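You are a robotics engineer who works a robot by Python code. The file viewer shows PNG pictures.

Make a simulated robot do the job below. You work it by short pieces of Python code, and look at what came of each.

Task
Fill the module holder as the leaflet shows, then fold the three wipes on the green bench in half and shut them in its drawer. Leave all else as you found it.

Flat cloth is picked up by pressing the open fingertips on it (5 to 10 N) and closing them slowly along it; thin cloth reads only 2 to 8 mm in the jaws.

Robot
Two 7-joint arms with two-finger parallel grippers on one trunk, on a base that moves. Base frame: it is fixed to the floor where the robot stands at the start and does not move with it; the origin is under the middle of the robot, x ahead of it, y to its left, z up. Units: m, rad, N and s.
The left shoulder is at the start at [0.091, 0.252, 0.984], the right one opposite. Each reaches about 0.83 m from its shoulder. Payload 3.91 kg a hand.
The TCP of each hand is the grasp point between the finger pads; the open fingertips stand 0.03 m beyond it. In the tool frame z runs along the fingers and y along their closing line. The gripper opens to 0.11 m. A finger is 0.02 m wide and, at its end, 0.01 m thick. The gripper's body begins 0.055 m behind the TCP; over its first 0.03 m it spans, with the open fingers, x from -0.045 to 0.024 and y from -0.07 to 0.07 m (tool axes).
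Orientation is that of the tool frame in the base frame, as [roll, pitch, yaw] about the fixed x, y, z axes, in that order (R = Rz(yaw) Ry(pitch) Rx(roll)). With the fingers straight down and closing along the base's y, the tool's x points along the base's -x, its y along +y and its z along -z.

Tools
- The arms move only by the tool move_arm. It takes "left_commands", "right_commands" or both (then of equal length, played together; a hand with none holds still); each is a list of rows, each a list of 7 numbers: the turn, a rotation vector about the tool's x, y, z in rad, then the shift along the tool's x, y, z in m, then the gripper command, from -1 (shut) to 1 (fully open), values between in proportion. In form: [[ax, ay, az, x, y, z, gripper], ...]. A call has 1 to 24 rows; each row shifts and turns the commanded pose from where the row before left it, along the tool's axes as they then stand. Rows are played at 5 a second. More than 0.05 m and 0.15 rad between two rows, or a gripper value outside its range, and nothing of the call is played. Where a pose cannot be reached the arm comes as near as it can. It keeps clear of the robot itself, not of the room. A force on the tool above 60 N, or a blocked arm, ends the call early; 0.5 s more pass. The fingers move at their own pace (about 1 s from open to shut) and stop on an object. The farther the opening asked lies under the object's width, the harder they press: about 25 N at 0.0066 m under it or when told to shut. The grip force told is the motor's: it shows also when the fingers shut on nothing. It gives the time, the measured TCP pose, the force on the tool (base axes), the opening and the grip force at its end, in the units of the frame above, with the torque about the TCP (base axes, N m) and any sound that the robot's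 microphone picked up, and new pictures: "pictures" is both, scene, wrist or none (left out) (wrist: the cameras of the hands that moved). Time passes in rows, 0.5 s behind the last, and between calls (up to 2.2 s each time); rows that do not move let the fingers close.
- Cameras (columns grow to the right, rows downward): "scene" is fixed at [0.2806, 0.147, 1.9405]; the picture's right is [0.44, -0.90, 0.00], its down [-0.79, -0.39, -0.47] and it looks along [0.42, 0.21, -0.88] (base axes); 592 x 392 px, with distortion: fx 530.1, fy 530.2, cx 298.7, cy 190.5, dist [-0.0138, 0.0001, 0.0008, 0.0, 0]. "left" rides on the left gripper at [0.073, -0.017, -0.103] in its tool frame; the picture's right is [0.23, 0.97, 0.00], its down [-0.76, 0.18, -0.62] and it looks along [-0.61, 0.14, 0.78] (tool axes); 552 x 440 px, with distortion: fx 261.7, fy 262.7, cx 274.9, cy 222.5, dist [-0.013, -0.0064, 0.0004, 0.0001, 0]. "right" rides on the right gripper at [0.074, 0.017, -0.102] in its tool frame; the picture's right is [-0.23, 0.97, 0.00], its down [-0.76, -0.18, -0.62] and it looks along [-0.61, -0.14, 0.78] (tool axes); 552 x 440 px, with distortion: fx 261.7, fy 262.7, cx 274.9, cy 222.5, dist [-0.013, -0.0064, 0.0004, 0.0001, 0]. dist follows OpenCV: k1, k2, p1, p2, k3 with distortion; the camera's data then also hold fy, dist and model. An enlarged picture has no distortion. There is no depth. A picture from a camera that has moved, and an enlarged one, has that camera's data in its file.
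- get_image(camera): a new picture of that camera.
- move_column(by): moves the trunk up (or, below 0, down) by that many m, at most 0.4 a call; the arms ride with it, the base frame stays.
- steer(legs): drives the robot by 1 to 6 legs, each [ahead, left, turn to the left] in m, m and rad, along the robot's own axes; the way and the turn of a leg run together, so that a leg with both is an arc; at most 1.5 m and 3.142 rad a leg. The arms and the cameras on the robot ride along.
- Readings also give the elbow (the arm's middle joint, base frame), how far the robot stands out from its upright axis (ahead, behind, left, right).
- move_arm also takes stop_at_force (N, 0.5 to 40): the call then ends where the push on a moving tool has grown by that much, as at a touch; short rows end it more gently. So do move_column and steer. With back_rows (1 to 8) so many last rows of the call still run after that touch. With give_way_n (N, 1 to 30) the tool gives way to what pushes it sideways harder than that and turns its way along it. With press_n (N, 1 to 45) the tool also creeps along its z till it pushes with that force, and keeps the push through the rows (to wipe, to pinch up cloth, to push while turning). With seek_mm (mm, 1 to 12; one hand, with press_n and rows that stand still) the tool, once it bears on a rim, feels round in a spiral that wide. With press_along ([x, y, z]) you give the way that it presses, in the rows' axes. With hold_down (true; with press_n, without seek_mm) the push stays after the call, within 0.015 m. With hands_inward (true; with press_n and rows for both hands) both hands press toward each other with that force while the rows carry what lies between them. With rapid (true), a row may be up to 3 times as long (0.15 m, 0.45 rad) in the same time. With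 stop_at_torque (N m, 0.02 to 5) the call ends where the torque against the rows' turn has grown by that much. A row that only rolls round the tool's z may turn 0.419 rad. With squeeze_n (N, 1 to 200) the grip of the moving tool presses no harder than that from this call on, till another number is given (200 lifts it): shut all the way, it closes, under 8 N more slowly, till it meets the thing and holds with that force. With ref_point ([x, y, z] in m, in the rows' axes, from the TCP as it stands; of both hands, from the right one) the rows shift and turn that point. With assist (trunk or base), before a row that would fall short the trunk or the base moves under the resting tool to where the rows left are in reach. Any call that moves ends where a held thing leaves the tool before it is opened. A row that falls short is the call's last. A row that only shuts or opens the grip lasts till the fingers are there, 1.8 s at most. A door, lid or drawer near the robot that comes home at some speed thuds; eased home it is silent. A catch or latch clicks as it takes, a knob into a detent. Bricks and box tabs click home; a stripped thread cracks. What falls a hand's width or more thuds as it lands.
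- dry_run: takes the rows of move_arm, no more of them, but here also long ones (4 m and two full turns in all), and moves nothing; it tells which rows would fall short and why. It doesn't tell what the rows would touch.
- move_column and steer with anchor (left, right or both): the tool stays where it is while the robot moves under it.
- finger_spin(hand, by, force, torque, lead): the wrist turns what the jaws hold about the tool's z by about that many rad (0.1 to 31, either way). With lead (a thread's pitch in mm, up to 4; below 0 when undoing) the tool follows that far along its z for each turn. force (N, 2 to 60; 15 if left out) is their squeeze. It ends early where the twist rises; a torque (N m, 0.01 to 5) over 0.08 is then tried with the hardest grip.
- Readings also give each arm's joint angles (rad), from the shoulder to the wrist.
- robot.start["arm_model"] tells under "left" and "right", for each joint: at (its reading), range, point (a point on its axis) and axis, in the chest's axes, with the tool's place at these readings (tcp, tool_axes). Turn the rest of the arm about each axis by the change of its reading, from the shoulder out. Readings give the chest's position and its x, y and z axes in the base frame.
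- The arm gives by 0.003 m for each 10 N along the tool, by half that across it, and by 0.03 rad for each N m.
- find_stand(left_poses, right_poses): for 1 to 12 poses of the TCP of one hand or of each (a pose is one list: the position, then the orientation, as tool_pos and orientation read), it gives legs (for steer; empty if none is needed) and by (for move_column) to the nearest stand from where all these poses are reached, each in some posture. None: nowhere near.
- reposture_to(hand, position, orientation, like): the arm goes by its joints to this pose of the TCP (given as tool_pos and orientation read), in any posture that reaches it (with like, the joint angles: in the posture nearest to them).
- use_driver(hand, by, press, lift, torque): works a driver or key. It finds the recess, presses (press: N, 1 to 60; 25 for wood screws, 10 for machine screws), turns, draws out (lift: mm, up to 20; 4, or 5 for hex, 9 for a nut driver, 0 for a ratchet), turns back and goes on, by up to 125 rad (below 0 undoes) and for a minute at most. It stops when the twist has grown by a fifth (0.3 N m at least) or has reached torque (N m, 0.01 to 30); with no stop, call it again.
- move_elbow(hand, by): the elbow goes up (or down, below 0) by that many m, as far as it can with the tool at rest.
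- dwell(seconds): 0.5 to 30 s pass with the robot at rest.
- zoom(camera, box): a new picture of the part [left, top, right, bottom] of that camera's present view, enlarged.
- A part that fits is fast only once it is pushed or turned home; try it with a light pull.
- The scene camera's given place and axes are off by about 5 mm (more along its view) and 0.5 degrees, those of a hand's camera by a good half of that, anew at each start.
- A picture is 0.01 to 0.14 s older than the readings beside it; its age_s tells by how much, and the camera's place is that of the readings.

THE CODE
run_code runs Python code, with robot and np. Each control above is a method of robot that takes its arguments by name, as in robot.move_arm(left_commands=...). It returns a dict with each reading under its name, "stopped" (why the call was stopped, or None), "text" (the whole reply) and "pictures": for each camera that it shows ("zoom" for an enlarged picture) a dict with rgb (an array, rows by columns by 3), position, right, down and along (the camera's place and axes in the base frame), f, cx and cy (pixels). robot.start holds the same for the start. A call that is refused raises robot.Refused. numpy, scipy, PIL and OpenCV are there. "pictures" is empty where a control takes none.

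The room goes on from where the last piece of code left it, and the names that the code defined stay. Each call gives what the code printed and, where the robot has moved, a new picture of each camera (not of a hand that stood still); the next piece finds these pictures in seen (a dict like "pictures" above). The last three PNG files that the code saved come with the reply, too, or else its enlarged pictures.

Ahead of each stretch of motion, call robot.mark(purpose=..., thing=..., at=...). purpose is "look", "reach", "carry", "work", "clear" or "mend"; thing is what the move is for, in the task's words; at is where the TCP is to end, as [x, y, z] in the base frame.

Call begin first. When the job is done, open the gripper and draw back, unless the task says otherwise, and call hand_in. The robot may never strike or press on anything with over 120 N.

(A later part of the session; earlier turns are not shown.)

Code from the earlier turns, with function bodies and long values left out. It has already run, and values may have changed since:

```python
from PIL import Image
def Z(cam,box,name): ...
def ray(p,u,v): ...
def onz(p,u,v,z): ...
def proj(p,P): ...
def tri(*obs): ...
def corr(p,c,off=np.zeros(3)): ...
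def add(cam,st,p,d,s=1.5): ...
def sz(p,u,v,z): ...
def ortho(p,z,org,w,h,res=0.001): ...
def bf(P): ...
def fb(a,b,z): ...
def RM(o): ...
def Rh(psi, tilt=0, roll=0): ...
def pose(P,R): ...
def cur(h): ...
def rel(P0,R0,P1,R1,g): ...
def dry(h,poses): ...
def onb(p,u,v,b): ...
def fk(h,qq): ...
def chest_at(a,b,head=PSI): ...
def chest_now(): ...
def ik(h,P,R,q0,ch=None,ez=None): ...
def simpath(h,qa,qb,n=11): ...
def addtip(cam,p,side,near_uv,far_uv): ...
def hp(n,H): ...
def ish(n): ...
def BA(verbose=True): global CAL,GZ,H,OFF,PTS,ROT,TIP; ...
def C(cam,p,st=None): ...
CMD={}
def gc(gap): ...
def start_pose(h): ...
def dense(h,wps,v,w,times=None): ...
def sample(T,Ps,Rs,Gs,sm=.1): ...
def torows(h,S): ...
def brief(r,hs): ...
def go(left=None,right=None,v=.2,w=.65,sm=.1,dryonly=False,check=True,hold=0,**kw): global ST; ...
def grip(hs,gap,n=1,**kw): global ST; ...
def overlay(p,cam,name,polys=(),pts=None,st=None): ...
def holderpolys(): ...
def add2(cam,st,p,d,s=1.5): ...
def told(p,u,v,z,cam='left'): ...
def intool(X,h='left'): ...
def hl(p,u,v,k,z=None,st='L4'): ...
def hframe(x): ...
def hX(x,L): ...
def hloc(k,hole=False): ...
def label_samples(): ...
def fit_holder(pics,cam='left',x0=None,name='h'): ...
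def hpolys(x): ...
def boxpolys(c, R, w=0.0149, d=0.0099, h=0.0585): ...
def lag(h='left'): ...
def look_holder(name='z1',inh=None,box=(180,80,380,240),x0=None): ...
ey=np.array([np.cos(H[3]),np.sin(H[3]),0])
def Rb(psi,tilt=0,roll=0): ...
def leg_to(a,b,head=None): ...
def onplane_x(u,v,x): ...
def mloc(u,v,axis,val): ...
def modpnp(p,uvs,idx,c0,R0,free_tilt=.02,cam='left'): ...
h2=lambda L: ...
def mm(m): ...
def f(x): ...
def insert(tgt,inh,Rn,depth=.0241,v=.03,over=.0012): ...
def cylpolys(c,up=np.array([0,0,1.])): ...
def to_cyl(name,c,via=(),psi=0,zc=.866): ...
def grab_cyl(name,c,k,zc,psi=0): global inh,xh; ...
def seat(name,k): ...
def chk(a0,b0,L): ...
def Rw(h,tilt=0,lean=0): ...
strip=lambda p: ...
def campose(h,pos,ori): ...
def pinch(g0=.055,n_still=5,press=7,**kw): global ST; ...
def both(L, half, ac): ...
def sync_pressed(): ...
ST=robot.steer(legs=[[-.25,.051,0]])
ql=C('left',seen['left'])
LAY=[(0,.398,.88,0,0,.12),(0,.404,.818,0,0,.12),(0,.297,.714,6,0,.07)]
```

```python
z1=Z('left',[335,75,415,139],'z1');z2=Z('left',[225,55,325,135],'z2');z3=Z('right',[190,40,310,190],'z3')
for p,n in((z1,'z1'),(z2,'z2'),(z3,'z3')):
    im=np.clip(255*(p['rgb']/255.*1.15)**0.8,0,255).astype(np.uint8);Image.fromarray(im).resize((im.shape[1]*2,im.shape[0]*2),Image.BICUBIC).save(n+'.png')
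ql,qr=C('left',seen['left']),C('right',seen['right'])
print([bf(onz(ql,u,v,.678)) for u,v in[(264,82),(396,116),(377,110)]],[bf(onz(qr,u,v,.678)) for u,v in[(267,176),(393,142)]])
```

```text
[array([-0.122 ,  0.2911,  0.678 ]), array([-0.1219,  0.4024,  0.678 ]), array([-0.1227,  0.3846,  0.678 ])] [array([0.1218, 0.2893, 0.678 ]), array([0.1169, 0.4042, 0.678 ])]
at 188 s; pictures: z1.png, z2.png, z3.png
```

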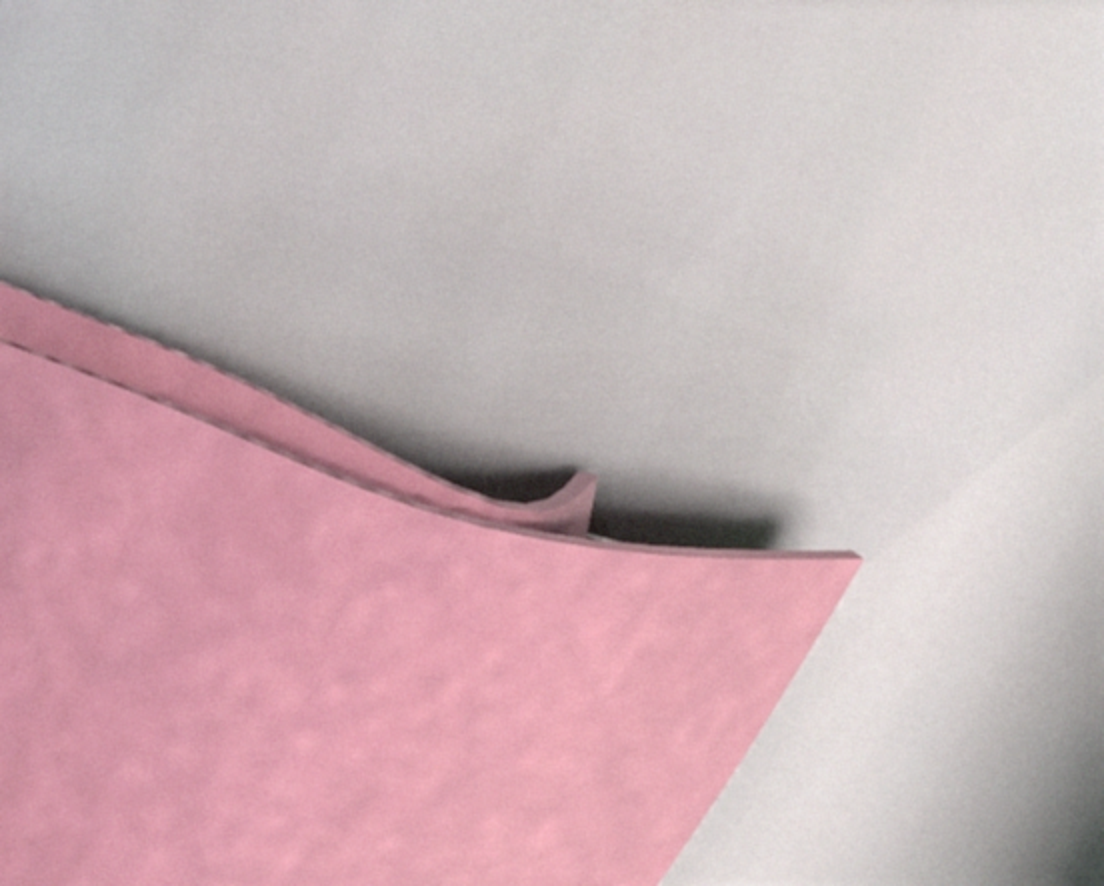

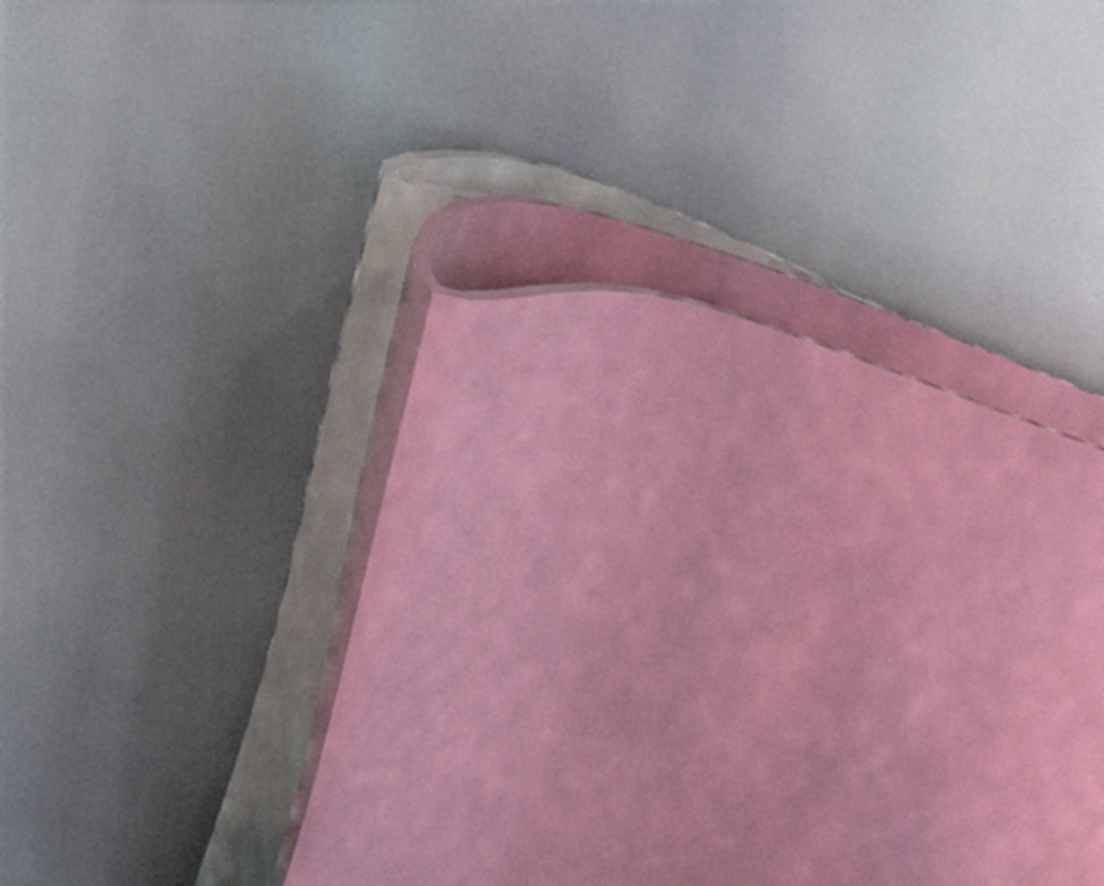

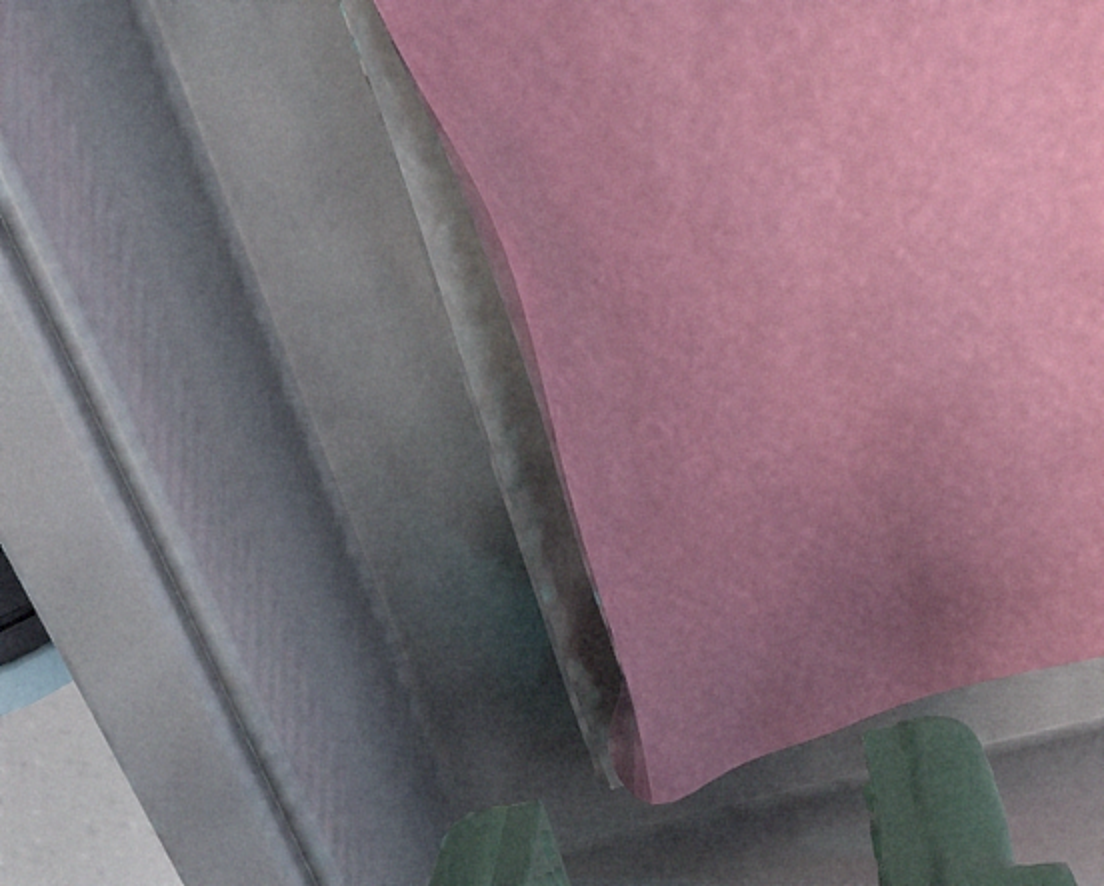

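```python
cprev=campose('left',[0.2533,0.1772,0.7141],[3.042,0.0,1.894]);qz=C('left',z1)
A,e=tri((cprev,451,158),(qz,*h2([(861,558)])[0]));print('top corner',bf(A),e)
B,e=tri((cprev,424,150),(qz,*h2([(588,474)])[0]));print('tip',bf(B),e,np.linalg.norm(A-B))
for z in(.668,.672,.678,.685,.692): print(z,bf(onz(qz,*h2([(588,474)])[0],z)),bf(onz(qz,*h2([(861,558)])[0],z)))
```

```text
top corner [-0.1218  0.4047  0.6757] [0.0006, 0.0006]
tip [-0.1213  0.3887  0.6697] [0.0007, 0.0007] 0.017134668948504902
0.668 [-0.1217  0.3897  0.668 ] [-0.1209  0.4091  0.668 ]
0.672 [-0.1224  0.3878  0.672 ] [-0.1217  0.4069  0.672 ]
0.678 [-0.1236  0.385   0.678 ] [-0.1228  0.4036  0.678 ]
0.685 [-0.1249  0.3817  0.685 ] [-0.1241  0.3997  0.685 ]
0.692 [-0.1262  0.3785  0.692 ] [-0.1255  0.3958  0.692 ]
at 188 s; pictures: none, as the robot has not moved
```

```python
c1=campose('left',[0.4061,0.4781,0.8501],[-3.14,-0.003,-2.815]);c2=campose('left',[0.3847,0.3407,0.8497],[3.14,0.002,-2.817])
for z in(0,.2,.45,.7): print(z,bf(onz(c1,508,110,z)),bf(onz(c1,551,62,z)),bf(onz(c2,524,133,z)),bf(onz(c2,551,98,z)))
x,y,th=ST['robot x, y, heading'];a0,b0,_=bf([x,y,0]);print(a0,b0)
o=fb(a0+.29,b0-.176,0)
wl=[(fb(-.087,.35,.85),Rw('left'),.04),(fb(-.377,.735,.885)+o,Rw('left'),.055)]
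wr=[(fb(.083,.35,.85),Rw('right'),.04),(fb(-.206,.735,.885)+o,Rw('right'),.055)]
go(left=wl+[(fb(-.377,.87,.787)+o,Rw('left'))],right=wr+[(fb(-.206,.868,.787)+o,Rw('right'))],dryonly=True);print(leg_to(-.29,.176))
```

```text
0 [-1.1616  0.5195 -0.    ] [-1.1893  0.3566  0.    ] [-1.1657  0.5156  0.    ] [-1.1625  0.3882  0.    ]
0.2 [-0.9818  0.507   0.2   ] [-1.0037  0.3783  0.2   ] [-0.9589  0.4904  0.2   ] [-0.9564  0.3897  0.2   ]
0.45 [-0.7572  0.4914  0.45  ] [-0.7718  0.4054  0.45  ] [-0.7005  0.4589  0.45  ] [-0.6988  0.3917  0.45  ]
0.7 [-0.5325  0.4758  0.7   ] [-0.5398  0.4326  0.7   ] [-0.4421  0.4274  0.7   ] [-0.4412  0.3937  0.7   ]
0.002655960703391169 -0.07722503397695622
12 rows: every row is in reach
[0.25357988559859457, 0.29234866895022305, -0.002425891517865708]
at 188 s; pictures: scene
```

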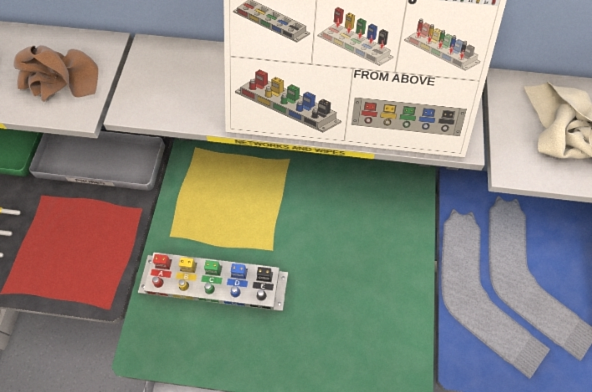

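```python
robot.mark(purpose='reach',thing='yellow wipe',at=[float(x) for x in fb(-.291,.869,.79)])
go(left=wl,right=wr,v=.2)
ST=robot.steer(legs=[leg_to(-.29,.176)]);CMD.clear();brief(ST,['left','right']);print(ST['robot x, y, heading'],bf(ST['robot x, y, heading'][:2]+[0]))
if not ST['stopped']:
    go(left=[(fb(-.377,.775,.86),Rw('left'),.055),(fb(-.377,.87,.815),Rw('left'),.055)],right=[(fb(-.206,.774,.86),Rw('right'),.055),(fb(-.206,.868,.815),Rw('right'),.055)],v=.16)
```

```text
t 190.2 stopped None
 left [0.4303, 0.2329, 0.8844] bf [-0.0845  0.4819  0.8844] ori [3.139, 0.002, 1.894] F [0.6, -0.2, -0.4] T [0.02, 0.08, 0.0] gap 0.0553 gf 0.1 q [2.321, 0.387, -1.457, 1.532, 1.669, -1.726, -0.414]
 right [0.4849, 0.0709, 0.8847] bf [0.0865 0.4824 0.8847] ori [3.138, 0.004, 1.896] F [-0.3, 0.5, 0.0] T [-0.07, -0.02, 0.0] gap 0.0559 gf 0.0 q [2.323, 0.393, -1.461, 1.536, -1.473, 1.73, -0.415]
  | left joints allow a turn about the tool's z of: [2.443, -3.491]
  | right joints allow a turn about the tool's z of: [3.491, -2.443]
t 193.5 stopped None
 left [0.5781, 0.5862, 0.8847] bf [-0.3727  0.7341  0.8847] ori [3.14, 0.002, 1.889] F [0.3, 0.1, -0.3] T [-0.02, 0.05, -0.01] gap 0.0553 gf 0.1 q [2.321, 0.387, -1.457, 1.534, 1.669, -1.726, -0.412]
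 right [0.6321, 0.4238, 0.885] bf [-0.2016  0.7338  0.885 ] ori [3.138, 0.003, 1.89] F [-0.3, 0.4, -0.3] T [-0.06, -0.02, -0.01] gap 0.0559 gf 0.1 q [2.323, 0.394, -1.461, 1.538, -1.473, 1.73, -0.414]
[0.0769, 0.3319, 0.319] [-0.2904  0.1781  0.    ]
t 195.3 stopped None
 left [0.7062, 0.634, 0.8147] bf [-0.3774  0.8708  0.8147] ori [-3.14, 0.003, 1.888] F [0.5, 0.1, 0.0] T [-0.02, 0.07, 0.0] gap 0.0553 gf 0.0 q [2.217, 0.059, -1.492, 0.674, 1.518, -1.625, -0.96]
 right [0.7577, 0.4705, 0.8146] bf [-0.206   0.8678  0.8146] ori [3.14, 0.003, 1.89] F [0.1, 0.7, -0.2] T [-0.1, 0.03, 0.01] gap 0.0559 gf 0.1 q [2.229, 0.052, -1.527, 0.686, -1.597, 1.614, -0.937]
  | left joints allow a turn about the tool's z of: [1.92, -3.84]
  | right joints allow a turn about the tool's z of: [3.84, -1.92]
at 195 s; pictures: scene, right, left
```

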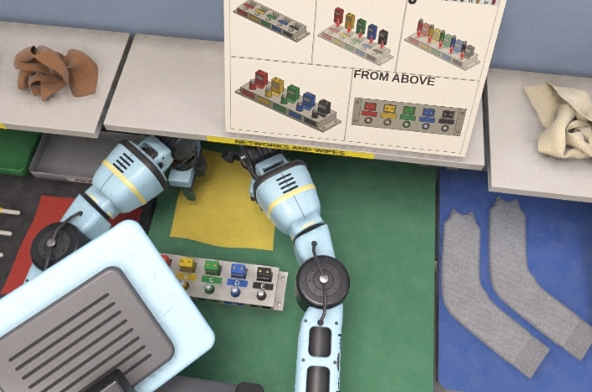

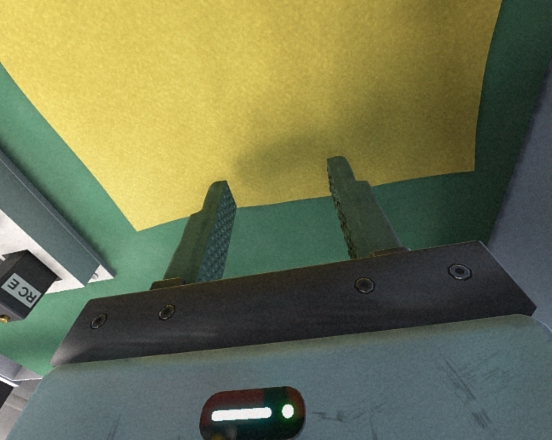

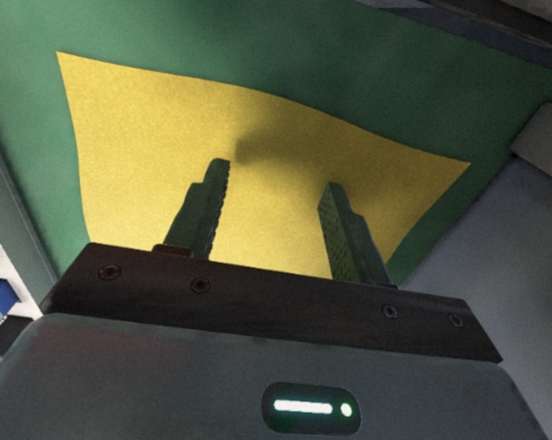

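```python
ql,qr=C('left',seen['left']),C('right',seen['right'])
A=[bf(onz(ql,u,v,.7585)) for u,v in[(56,51),(471,163),(72,120),(436,199)]];B=[bf(onz(qr,u,v,.7585)) for u,v in[(135,232),(475,170),(90,176),(480,100)]];print(A,'\n',B)
bl=(A[2][1]+A[3][1])/2;br=(B[2][1]+B[3][1])/2+.0015;al=A[0][0]+.0385;ar=(B[0][0]+B[1][0])/2-.033;print(al,bl,ar,br)
assert abs(bl-.87)<.008 and abs(br-.868)<.008 and abs(ar-al-.171)<.01
PL=fb(al,bl,.7915);PR=fb(ar,br,.7915)
go(left=[(PL,Rw('left'),.055)],right=[(PR,Rw('right'),.055)],v=.06,sm=.06)
robot.mark(purpose='work',thing='yellow wipe',at=[float(x) for x in (PL+PR)/2])
pinch(n_still=4)
z1=Z('left',[210,100,350,212],'z1');z2=Z('right',[210,110,350,222],'z2')
```

```text
[array([-0.4154,  0.7445,  0.7585]), array([-0.4086,  0.9961,  0.7585]), array([-0.3792,  0.7446,  0.7585]), array([-0.3779,  0.9903,  0.7585])] 
 [array([-0.1751,  0.7422,  0.7585]), array([-0.1709,  0.9939,  0.7585]), array([-0.2273,  0.7401,  0.7585]), array([-0.2175,  0.9871,  0.7585])]
-0.3769441665930532 0.8674491864784932 -0.20599688433933847 0.8650796901816906
t 196.4 stopped None
 left [0.7035, 0.6331, 0.7912] bf [-0.3774  0.8679  0.7912] ori [-3.141, 0.003, 1.895] F [0.5, -0.1, -0.4] T [0.0, 0.07, 0.0] gap 0.0553 gf 0.1 q [2.199, 0.077, -1.552, 0.716, 1.552, -1.573, -0.929]
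 right [0.7551, 0.4703, 0.7909] bf [-0.2067  0.8652  0.7909] ori [3.14, 0.003, 1.89] F [0.0, 0.6, -0.1] T [-0.08, 0.02, 0.01] gap 0.0559 gf 0.1 q [2.192, 0.068, -1.538, 0.723, -1.609, 1.58, -0.916]
  | left joints allow a turn about the tool's z of: [1.92, -3.84]
  | right joints allow a turn about the tool's z of: [3.84, -1.92]
t 205.2 stopped None
 left [0.7032, 0.6326, 0.7893] bf [-0.3771  0.8675  0.7893] ori [3.138, 0.002, 1.892] F [-0.9, -0.1, 5.7] T [-0.02, 0.15, -0.01] gap 0.0027 gf 4.4 q [2.19, 0.077, -1.543, 0.716, 1.538, -1.573, -0.93]
 right [0.7549, 0.4706, 0.7883] bf [-0.207   0.8651  0.7883] ori [3.14, 0.002, 1.897] F [1.0, 0.5, 8.6] T [-0.16, 0.01, 0.03] gap 0.0029 gf 5.1 q [2.187, 0.063, -1.538, 0.71, -1.611, 1.576, -0.93]
  | left_mean force: [-0.68, -0.39, 6.76]
  | right_mean force: [0.43, 0.69, 6.7]
  | left joints allow a turn about the tool's z of: [1.92, -3.84]
  | right joints allow a turn about the tool's z of: [3.84, -1.92]
at 205 s; pictures: scene, right, left, z1.png, z2.png
```

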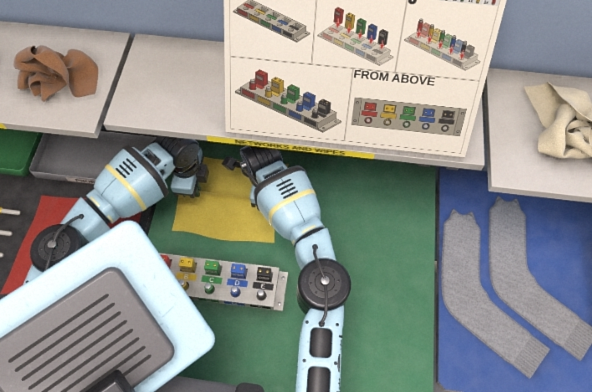

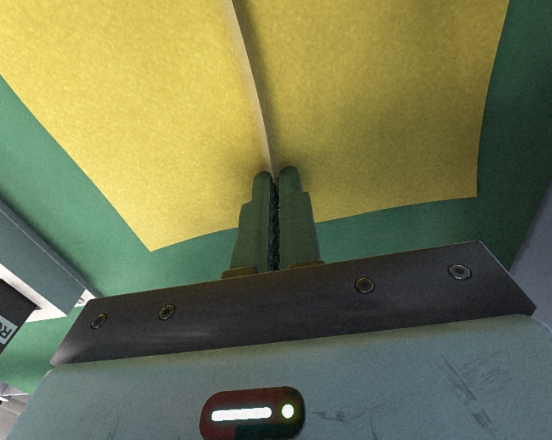

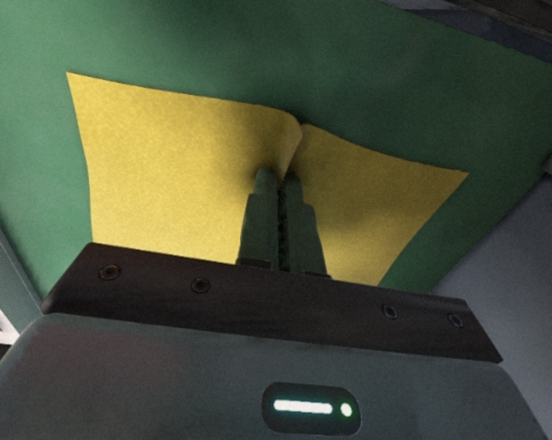

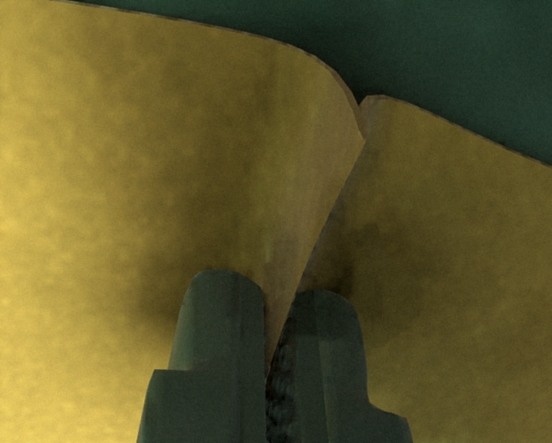

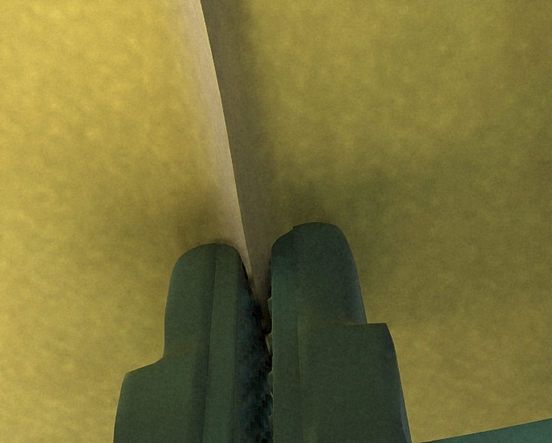

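```python
sync_pressed()
ac=-.292;half=.085
robot.mark(purpose='work',thing='yellow wipe',at=[float(x) for x in fb(ac,.655,.982)])
go(**both([(0,.866,.82,0,0,.07),(0,.858,.862,0,0,.11),(0,.748,.868,0,0,.12),(0,.722,.925,0,0,.12),(0,.712,.982,0,0,.12),(0,.655,.982,0,0,.1)],half,ac))
```

```text
t 209.3 stopped None
 left [0.503, 0.5652, 0.9833] bf [-0.3766  0.6562  0.9833] ori [3.141, -0.001, 1.896] F [0.9, 0.1, -0.4] T [-0.02, 0.12, 0.0] gap 0.0027 gf 4.5 q [2.581, 0.452, -1.464, 1.728, 1.95, -1.777, -0.232]
 right [0.5562, 0.4041, 0.9823] bf [-0.2069  0.6556  0.9823] ori [3.142, 0.002, 1.889] F [0.2, 0.4, -0.3] T [-0.05, 0.06, 0.0] gap 0.0027 gf 3.9 q [2.571, 0.438, -1.454, 1.723, -1.199, 1.78, -0.225]
  | left joints allow a turn about the tool's z of: [2.793, -3.316]
  | right joints allow a turn about the tool's z of: [3.316, -2.793]
at 209 s; pictures: scene, right, left
```

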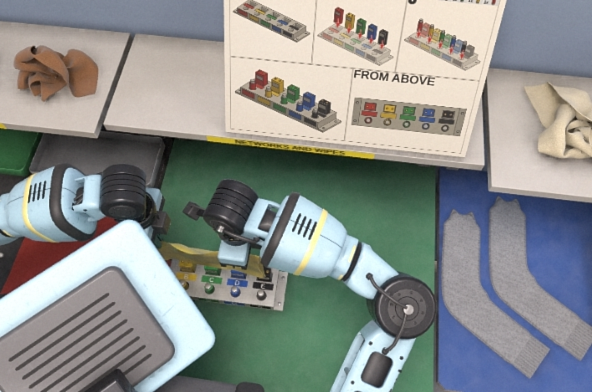

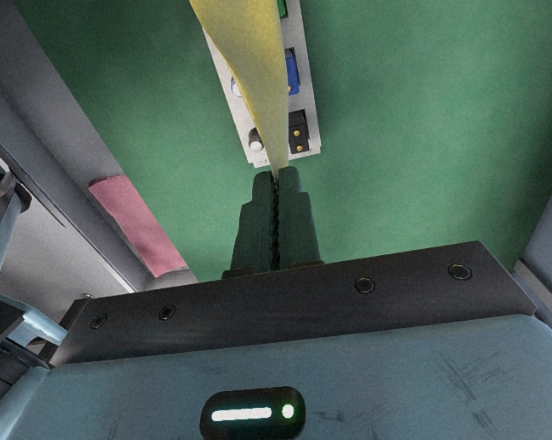

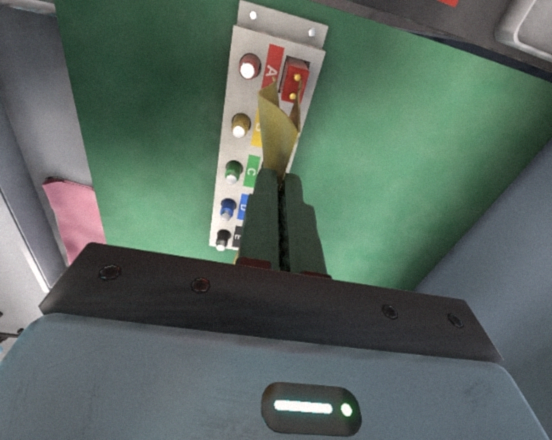

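```python
robot.mark(purpose='carry',thing='yellow wipe',at=[float(x) for x in fb(-.258,.297,.709)])
ST=robot.steer(legs=[[-.253,-.034,0]]);CMD.clear();brief(ST,['left','right']);print(ST['robot x, y, heading'],bf(ST['robot x, y, heading'][:2]+[0]))
z1=Z('left',[110,0,380,216],'z1')
```

```text
t 211.9 stopped None
 left [0.2745, 0.4534, 0.9831] bf [-0.343   0.4041  0.9831] ori [-3.14, -0.001, 1.894] F [0.5, 0.2, 0.0] T [-0.03, 0.06, 0.0] gap 0.0027 gf 4.4 q [2.58, 0.452, -1.463, 1.728, 1.951, -1.777, -0.232]
 right [0.3277, 0.2922, 0.9826] bf [-0.1732  0.4034  0.9826] ori [-3.14, 0.002, 1.887] F [0.0, 0.6, -0.2] T [-0.08, 0.03, 0.01] gap 0.0027 gf 4.0 q [2.571, 0.438, -1.454, 1.721, -1.197, 1.782, -0.227]
[-0.153, 0.2208, 0.318] [-0.2579 -0.0751  0.    ]
at 212 s; pictures: scene, right, left, z1.png
```

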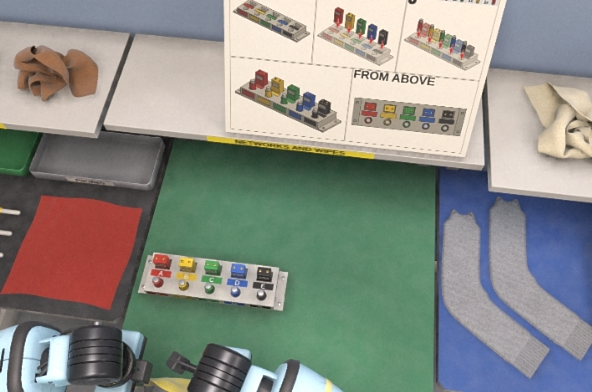

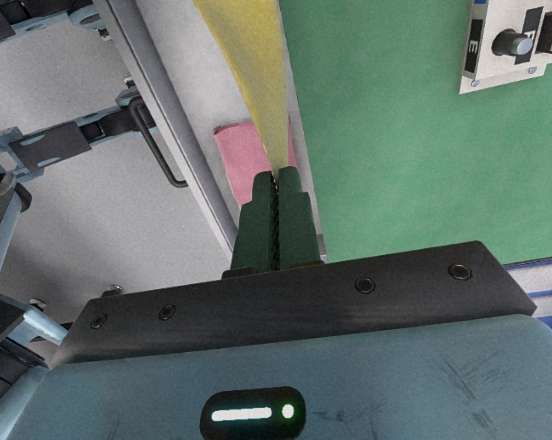

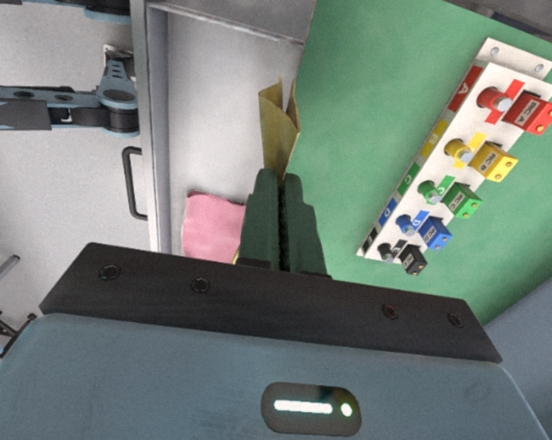

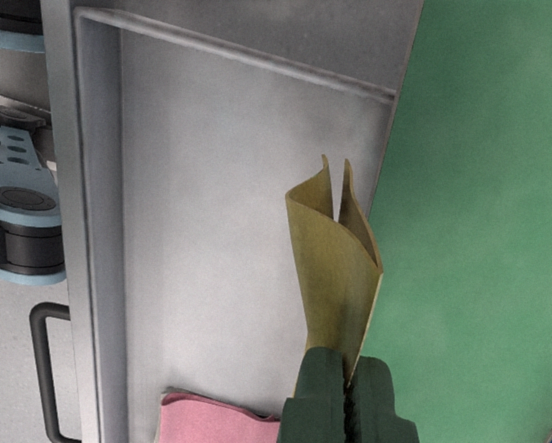

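```python
q=C('left',z1);wa=[bf(onz(q,u,v,.727)) for u,v in[(82,13),(393,100)]];pa=[bf(onz(q,u,v,.673)) for u,v in[(166,388),(270,417)]];print(wa,pa)
ac=(max(wa[0][0],wa[1][0])+min(pa[0][0],pa[1][0]))/2+.002;print(ac);assert abs(ac+.258)<.008
LAY=[(0,.398,.88,0,0,.14),(0,.406,.815,0,0,.12),(0,.296,.709,6,0,.07)]
go(**both(LAY,.085,ac))
z1=Z('left',[240,60,480,252],'z1')
```

```text
[array([-0.398 ,  0.2516,  0.727 ]), array([-0.3993,  0.4215,  0.727 ])] [array([-0.1379,  0.2886,  0.673 ]), array([-0.1281,  0.3864,  0.673 ])]
-0.2659927203672103
t 217.7 stopped None
 left [0.1692, 0.4269, 0.7091] bf [-0.3512  0.2958  0.7091] ori [3.042, 0.002, 1.892] F [0.8, 0.1, -0.2] T [-0.01, 0.09, 0.0] gap 0.0027 gf 4.6 q [2.147, 0.532, -1.822, 2.306, 1.239, -1.421, 0.25]
 right [0.2226, 0.2656, 0.7082] bf [-0.1813  0.2953  0.7082] ori [3.042, -0.003, 1.894] F [-0.2, 0.4, 0.0] T [-0.06, -0.01, 0.01] gap 0.0027 gf 4.1 q [2.152, 0.461, -1.824, 2.267, -1.89, 1.415, 0.274]
  | left joints allow a turn about the tool's z of: [3.316, -2.967]
  | right joints allow a turn about the tool's z of: [2.967, -3.316]
at 218 s; pictures: scene, right, left, z1.png
```

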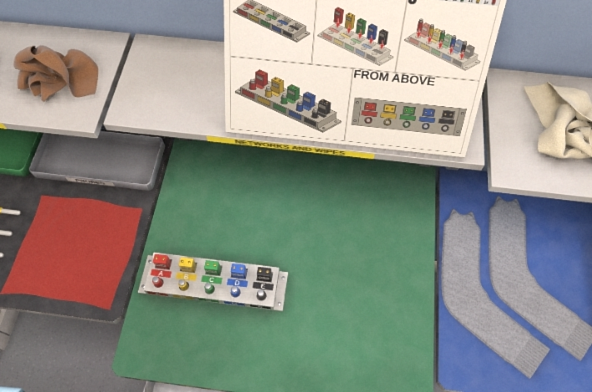

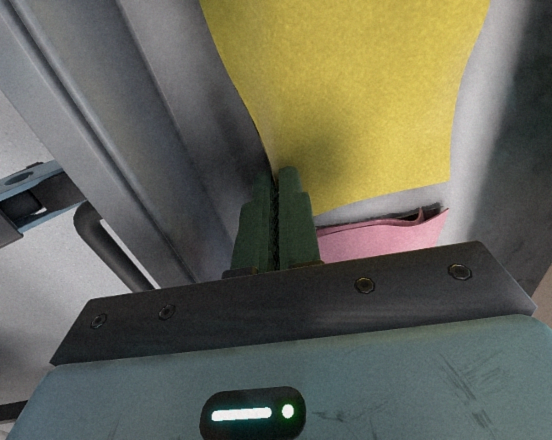

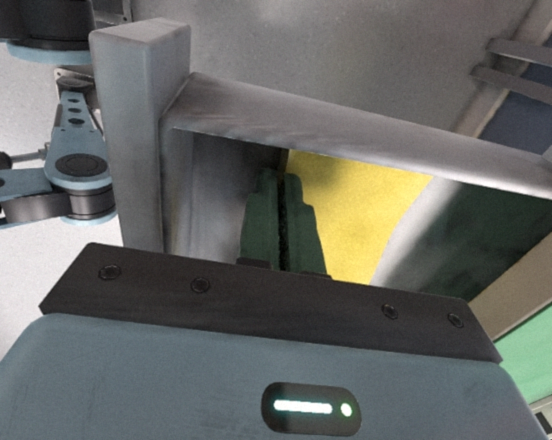

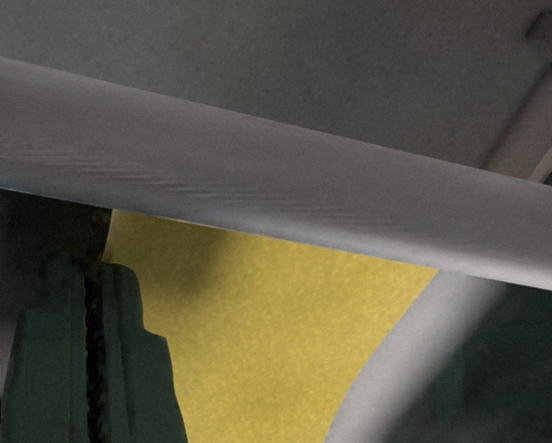

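```python
z2=Z('right',[370,165,470,245],'z2')
im=np.clip(255*(z2['rgb']/255.*1.1)**0.7,0,255).astype(np.uint8);Image.fromarray(im).resize((im.shape[1]*2,im.shape[0]*2),Image.BICUBIC).save('z2.png')
```

```text
at 218 s; pictures: z2.png
```

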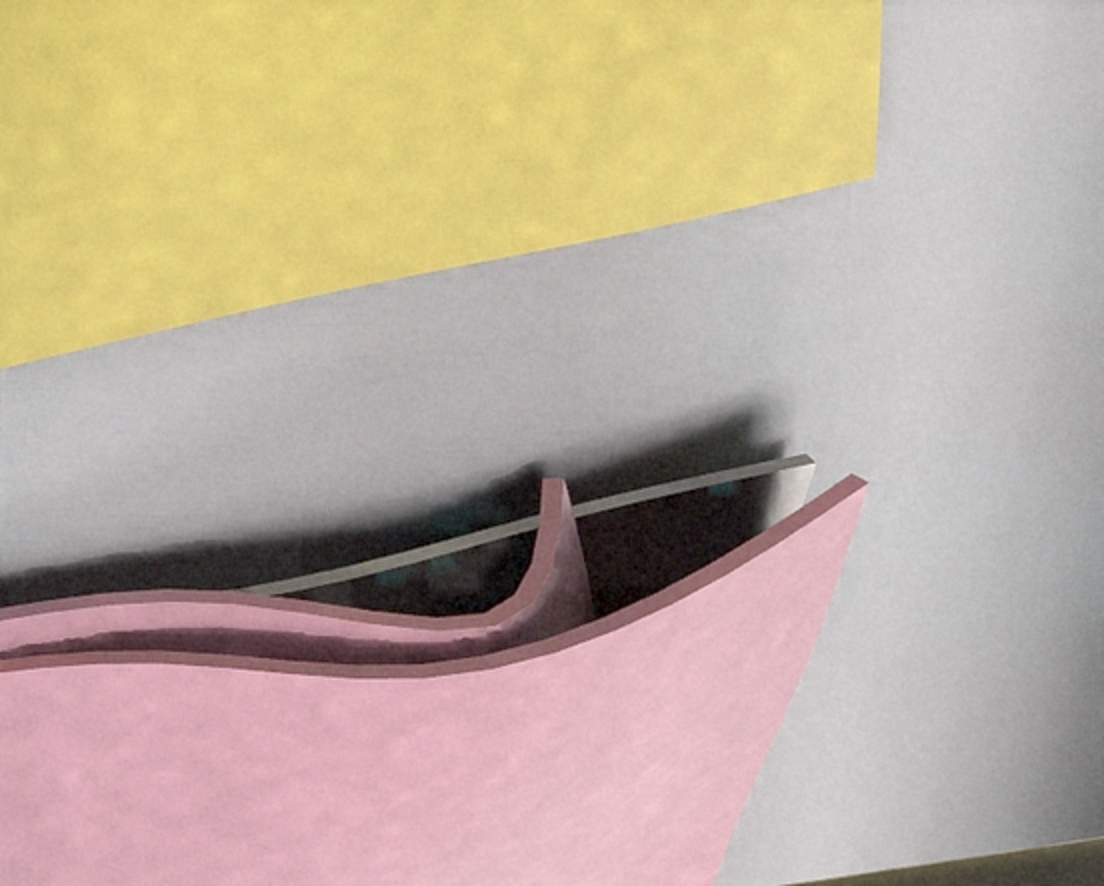

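```python
robot.mark(purpose='clear',thing='yellow wipe',at=[float(x) for x in fb(ac+.03,.29,.8)])
grip(['left','right'],.02)
go(**both([(0,.291,.732,6,.02,.07),(.03,.292,.80,4,.033,.14)],.085,ac))
z1=Z('left',[220,0,430,168],'z1');z2=Z('right',[200,20,420,196],'z2')
```

```text
t 218.3 stopped None
 left [0.1691, 0.4268, 0.709] bf [-0.3512  0.2957  0.709 ] ori [3.033, 0.002, 1.892] F [0.6, 0.1, -0.7] T [-0.02, 0.07, 0.0] gap 0.0196 gf 0.0 q [2.147, 0.531, -1.824, 2.311, 1.229, -1.424, 0.258]
 right [0.2226, 0.2655, 0.7087] bf [-0.1812  0.2953  0.7087] ori [3.042, -0.003, 1.894] F [0.0, 0.2, -0.2] T [-0.03, 0.02, 0.0] gap 0.0197 gf 0.1 q [2.152, 0.461, -1.822, 2.267, -1.888, 1.415, 0.274]
  | left_mean force: [0.73, 0.15, -0.21]
  | right_mean force: [-0.11, 0.39, -0.07]
  | left joints allow a turn about the tool's z of: [3.316, -2.967]
  | right joints allow a turn about the tool's z of: [2.967, -3.316]
t 220.2 stopped None
 left [0.1747, 0.3974, 0.8002] bf [-0.3215  0.2917  0.8002] ori [3.07, -0.005, 1.892] F [0.6, 0.0, -0.4] T [0.0, 0.07, -0.01] gap 0.0326 gf 0.1 q [2.299, 0.443, -1.641, 2.283, 1.545, -1.517, 0.271]
 right [0.2282, 0.2358, 0.8] bf [-0.1513  0.2912  0.8   ] ori [3.07, -0.001, 1.894] F [-0.1, 0.6, 0.0] T [-0.08, -0.01, 0.0] gap 0.0335 gf 0.0 q [2.314, 0.586, -1.662, 2.36, -1.602, 1.499, 0.197]
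  | left joints allow a turn about the tool's z of: [3.142, -2.618]
  | right joints allow a turn about the tool's z of: [2.793, -3.142]
at 220 s; pictures: scene, right, left, z1.png, z2.png
```

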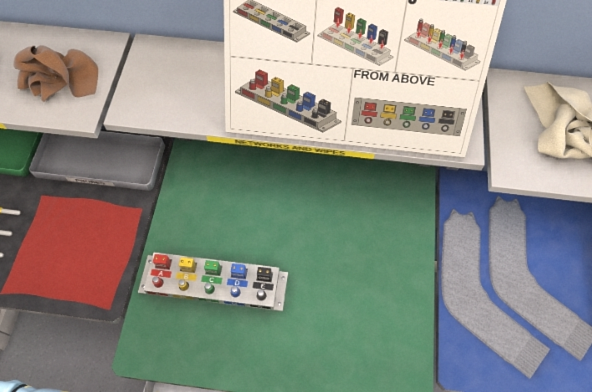

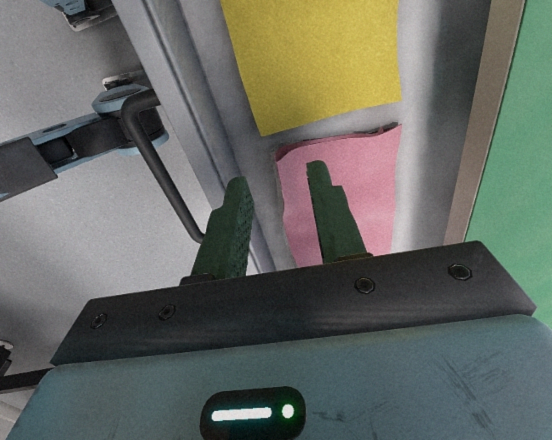

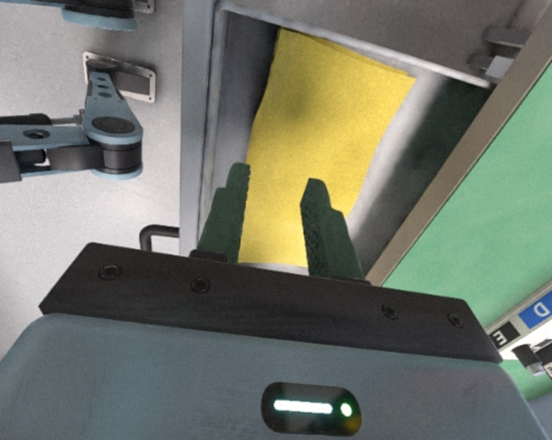

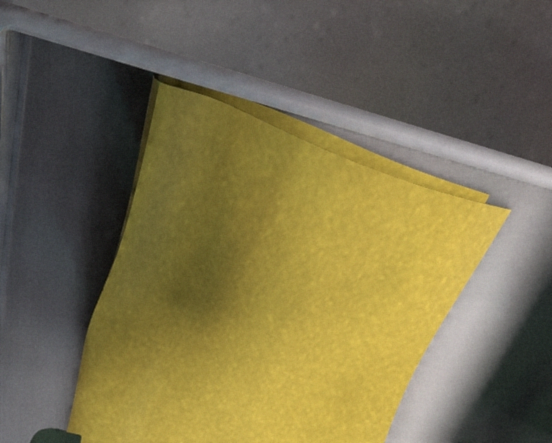

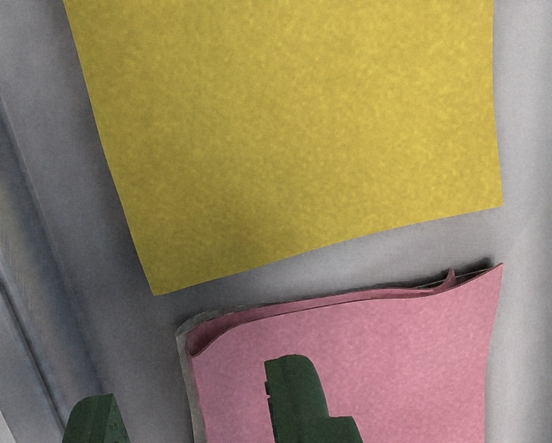

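```python
cp_=campose('left',[0.2621,0.1789,0.795],[3.11,0.002,1.893])
X,e=tri((cp_,264.2,81.4),(C('right',z2),193,356));print('pink fold top',bf(X),e)
ql,qr=C('left',seen['left']),C('right',seen['right'])
print('yellow',[bf(onz(ql,u,v,.672)) for u,v in[(280,29),(415,79)]],[bf(onz(qr,u,v,.672)) for u,v in[(262,137),(401,101)]])
print('handle',[bf(onz(qr,u,v,.69)) for u,v in[(128,112),(160,172),(196,234)]],bf(onz(ql,146,234,.69)))
Rc=Rw('left',15,25);bar=fb(-.145,.191,.69);Pd=bar-.014*Rc[:,2];Ppre=Pd+fb(-.008,-.004,.055)
wl=[(fb(-.2,.2,.785),Rw('left',12,14),.034),(Ppre,Rw('left',15,18),.034,.12),(Pd,Rc,.034,.08)]
wr=[(fb(-.02,.33,.85),Rw('right'),.06),(fb(.04,.345,.87),Rw('right'),.09),(fb(.06,.35,.875),Rw('right'),.11)]
go(left=wl,right=wr,dryonly=True)
go(left=wl+[(Pd+.2*ey,Rc)],right=wr+[wr[-1]],dryonly=True);
```

```text
pink fold top [-0.1202  0.2914  0.6709] [0.0004, 0.0004]
yellow [array([-0.3913,  0.2872,  0.672 ]), array([-0.3845,  0.4033,  0.672 ])] [array([-0.1462,  0.2839,  0.672 ]), array([-0.1461,  0.4062,  0.672 ])]
handle [array([-0.1969,  0.1925,  0.69  ]), array([-0.1457,  0.1914,  0.69  ]), array([-0.0724,  0.1925,  0.69  ])] [-0.1928  0.1898  0.69  ]
12 rows: left hand would fall short: row 5, 6, 7 (row 5: the arm would meet the robot's body; short by 0.008 m and 0.017 rad; another posture of the arm reaches the last pose; with assist the robot looks for a place from which the rows are in reach)
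17 rows: left hand would fall short: row 5, 6, 7 (row 5: the arm would meet the robot's body; short by 0.008 m and 0.017 rad; the last pose is in reach with the trunk moved by 0.1 m; with assist the robot looks for a place from which the rows are in reach)
at 220 s; pictures: scene
```

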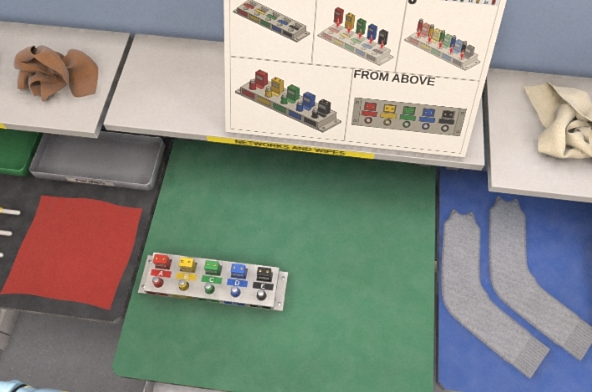

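```python
Rc=Rw('left',5,20);bar=fb(-.14,.191,.69);Pd=bar-.014*Rc[:,2];Ppre=bar+fb(-.004,-.004,.065)
wl=[(fb(-.19,.205,.785),Rw('left',3,4),.034),(Ppre,Rw('left',5,8),.034,.12),(Pd,Rc,.034,.08)]
go(left=wl,right=wr,dryonly=True)
go(left=wl+[(Pd+.2*ey,Rc)],right=wr+[wr[-1]],dryonly=True);
```

```text
12 rows: every row is in reach
17 rows: every row is in reach
at 220 s; pictures: scene
```

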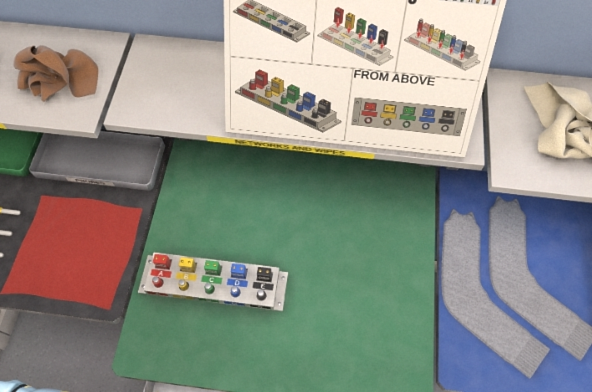

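```python
robot.mark(purpose='reach',thing='drawer',at=[float(x) for x in Pd])
go(left=wl,right=wr,v=.17)
```

```text
t 223.4 stopped None
 left [0.1314, 0.1935, 0.7025] bf [-0.1419  0.186   0.7025] ori [2.794, 0.084, 1.867] F [0.4, -0.2, -0.5] T [0.03, 0.03, 0.01] gap 0.0326 gf 0.1 q [1.988, -0.267, -1.819, 2.065, 0.988, -1.696, 0.778]
 right [0.3507, 0.0545, 0.8744] bf [0.0595 0.3499 0.8744] ori [-3.14, 0.002, 1.894] F [0.0, 0.6, -0.3] T [-0.08, 0.02, 0.01] gap 0.1099 gf 0.1 q [2.436, 1.206, -1.559, 2.178, -1.374, 1.71, -0.588]
  | left joints allow a turn about the tool's z of: [0.175, -2.443]
  | right joints allow a turn about the tool's z of: [3.491, -2.443]
at 223 s; pictures: scene, right, left
```

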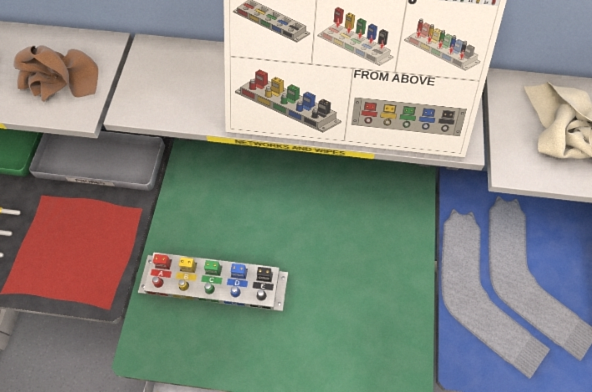

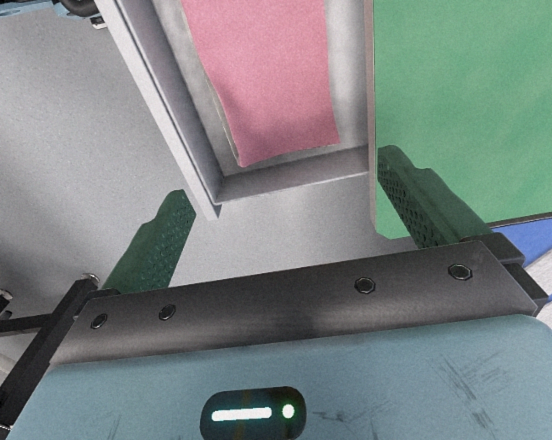

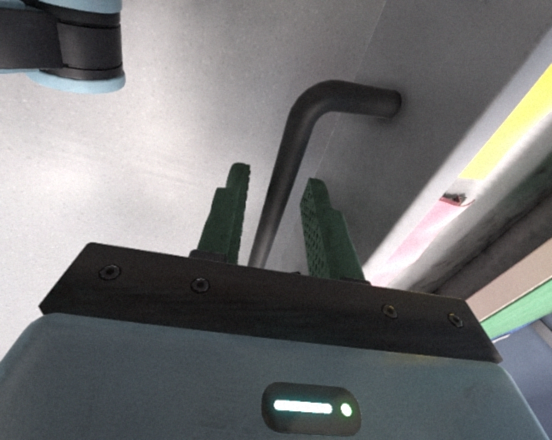

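```python
grip('left',0.0)
P,R=CMD['left']
robot.mark(purpose='work',thing='drawer',at=[float(x) for x in P+.2*ey])
go(left=[(P+.165*ey,R,0,.09),(P+.186*ey,R,0,.04)],give_way_n=8)
if not ST['stopped']:
    P,R=cur('left');CMD.pop('left',None)
    go(left=[(P+.022*ey,R)],v=.015,sm=.04,stop_at_force=9)
```

```text
t 223.9 stopped None
 left [0.1312, 0.1933, 0.7033] bf [-0.1417  0.1857  0.7033] ori [2.794, 0.084, 1.867] F [0.6, 0.0, 0.4] T [0.01, 0.06, 0.01] gap 0.0118 gf 24.8 q [1.99, -0.267, -1.817, 2.066, 0.99, -1.698, 0.778]
  | left_mean force: [0.45, -0.2, -0.03]
  | right_mean force: [0.03, 0.53, -0.28]
  | left joints allow a turn about the tool's z of: [0.175, -2.443]
t 227.0 stopped None
 left [0.3072, 0.2515, 0.7025] bf [-0.1411  0.3711  0.7025] ori [2.8, 0.08, 1.868] F [-1.8, -1.3, -1.8] T [-0.05, 0.23, 0.03] gap 0.0118 gf 25.1 q [2.046, -0.054, -1.73, 1.7, 1.033, -1.442, 0.246]
  | left joints allow a turn about the tool's z of: [3.316, -3.491]
t 229.2 stopped stopped in row 9 (left hand): the force on the tool changed by as much as was asked; the commanded pose now lies on the row's line, as far along as the tool got
 left [0.3211, 0.256, 0.7024] bf [-0.141   0.3857  0.7024] ori [2.798, 0.08, 1.869] F [-2.2, -1.2, -0.2] T [0.0, 0.16, 0.05] gap 0.0118 gf 25.5 q [2.044, -0.051, -1.721, 1.658, 1.037, -1.426, 0.202]
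  | left joints allow a turn about the tool's z of: [3.316, -3.491]
  | heard: thud
  | stopped in row 9 (left hand): the force on the tool changed by as much as was asked; the commanded pose now lies on the row's line, as far along as the tool got
at 229 s; pictures: scene, left
```

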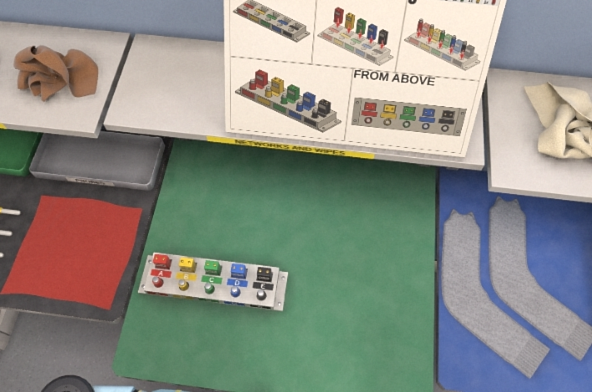

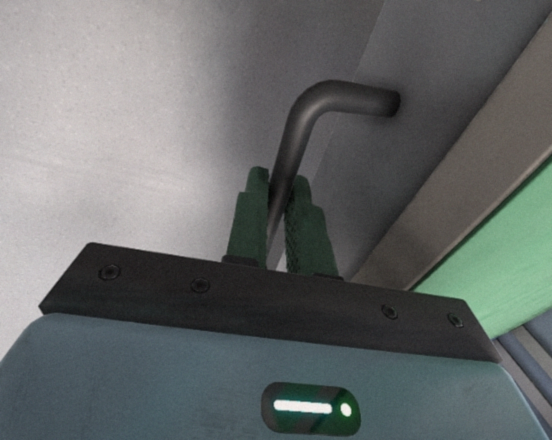

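```python
P,R=cur('left');CMD.pop('left',None)
robot.mark(purpose='clear',thing='drawer',at=[float(x) for x in fb(-.24,.32,.86)])
grip('left',.034)
P,R=cur('left')
go(left=[(P-.055*R[:,2],R,.034,.1),(fb(-.17,.335,.80),Rw('left',3,12),.06),(fb(-.24,.32,.86),Rw('left',0,0),.11)],v=.17)
z1=Z('scene',[135,240,295,320],'z1');z2=Z('scene',[0,0,592,392],'z2')
rf=robot.get_image(camera='right')['pictures']['right'];Image.fromarray(rf['rgb']).save('z3.png')
ql=C('left',seen['left'])
```

```text
t 229.9 stopped None
 left [0.3218, 0.2575, 0.7031] bf [-0.1422  0.3868  0.7031] ori [2.796, 0.08, 1.869] F [0.5, -0.3, -0.4] T [0.04, 0.05, 0.01] gap 0.0337 gf 0.0 q [2.046, -0.045, -1.719, 1.66, 1.037, -1.426, 0.201]
  | left_mean force: [-0.26, -0.5, -0.72]
  | right_mean force: [0.17, 0.37, -0.07]
  | left joints allow a turn about the tool's z of: [3.316, -3.491]
t 232.4 stopped None
 left [0.2262, 0.329, 0.8595] bf [-0.2403  0.3188  0.8595] ori [3.14, 0.002, 1.89] F [0.5, -0.2, 0.1] T [0.02, 0.07, -0.01] gap 0.1098 gf 0.0 q [2.26, 0.199, -1.419, 1.951, 1.677, -1.7, 0.194]
  | left joints allow a turn about the tool's z of: [3.142, -2.793]
at 232 s; pictures: scene, left, z1.png, z2.png, z3.png
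```

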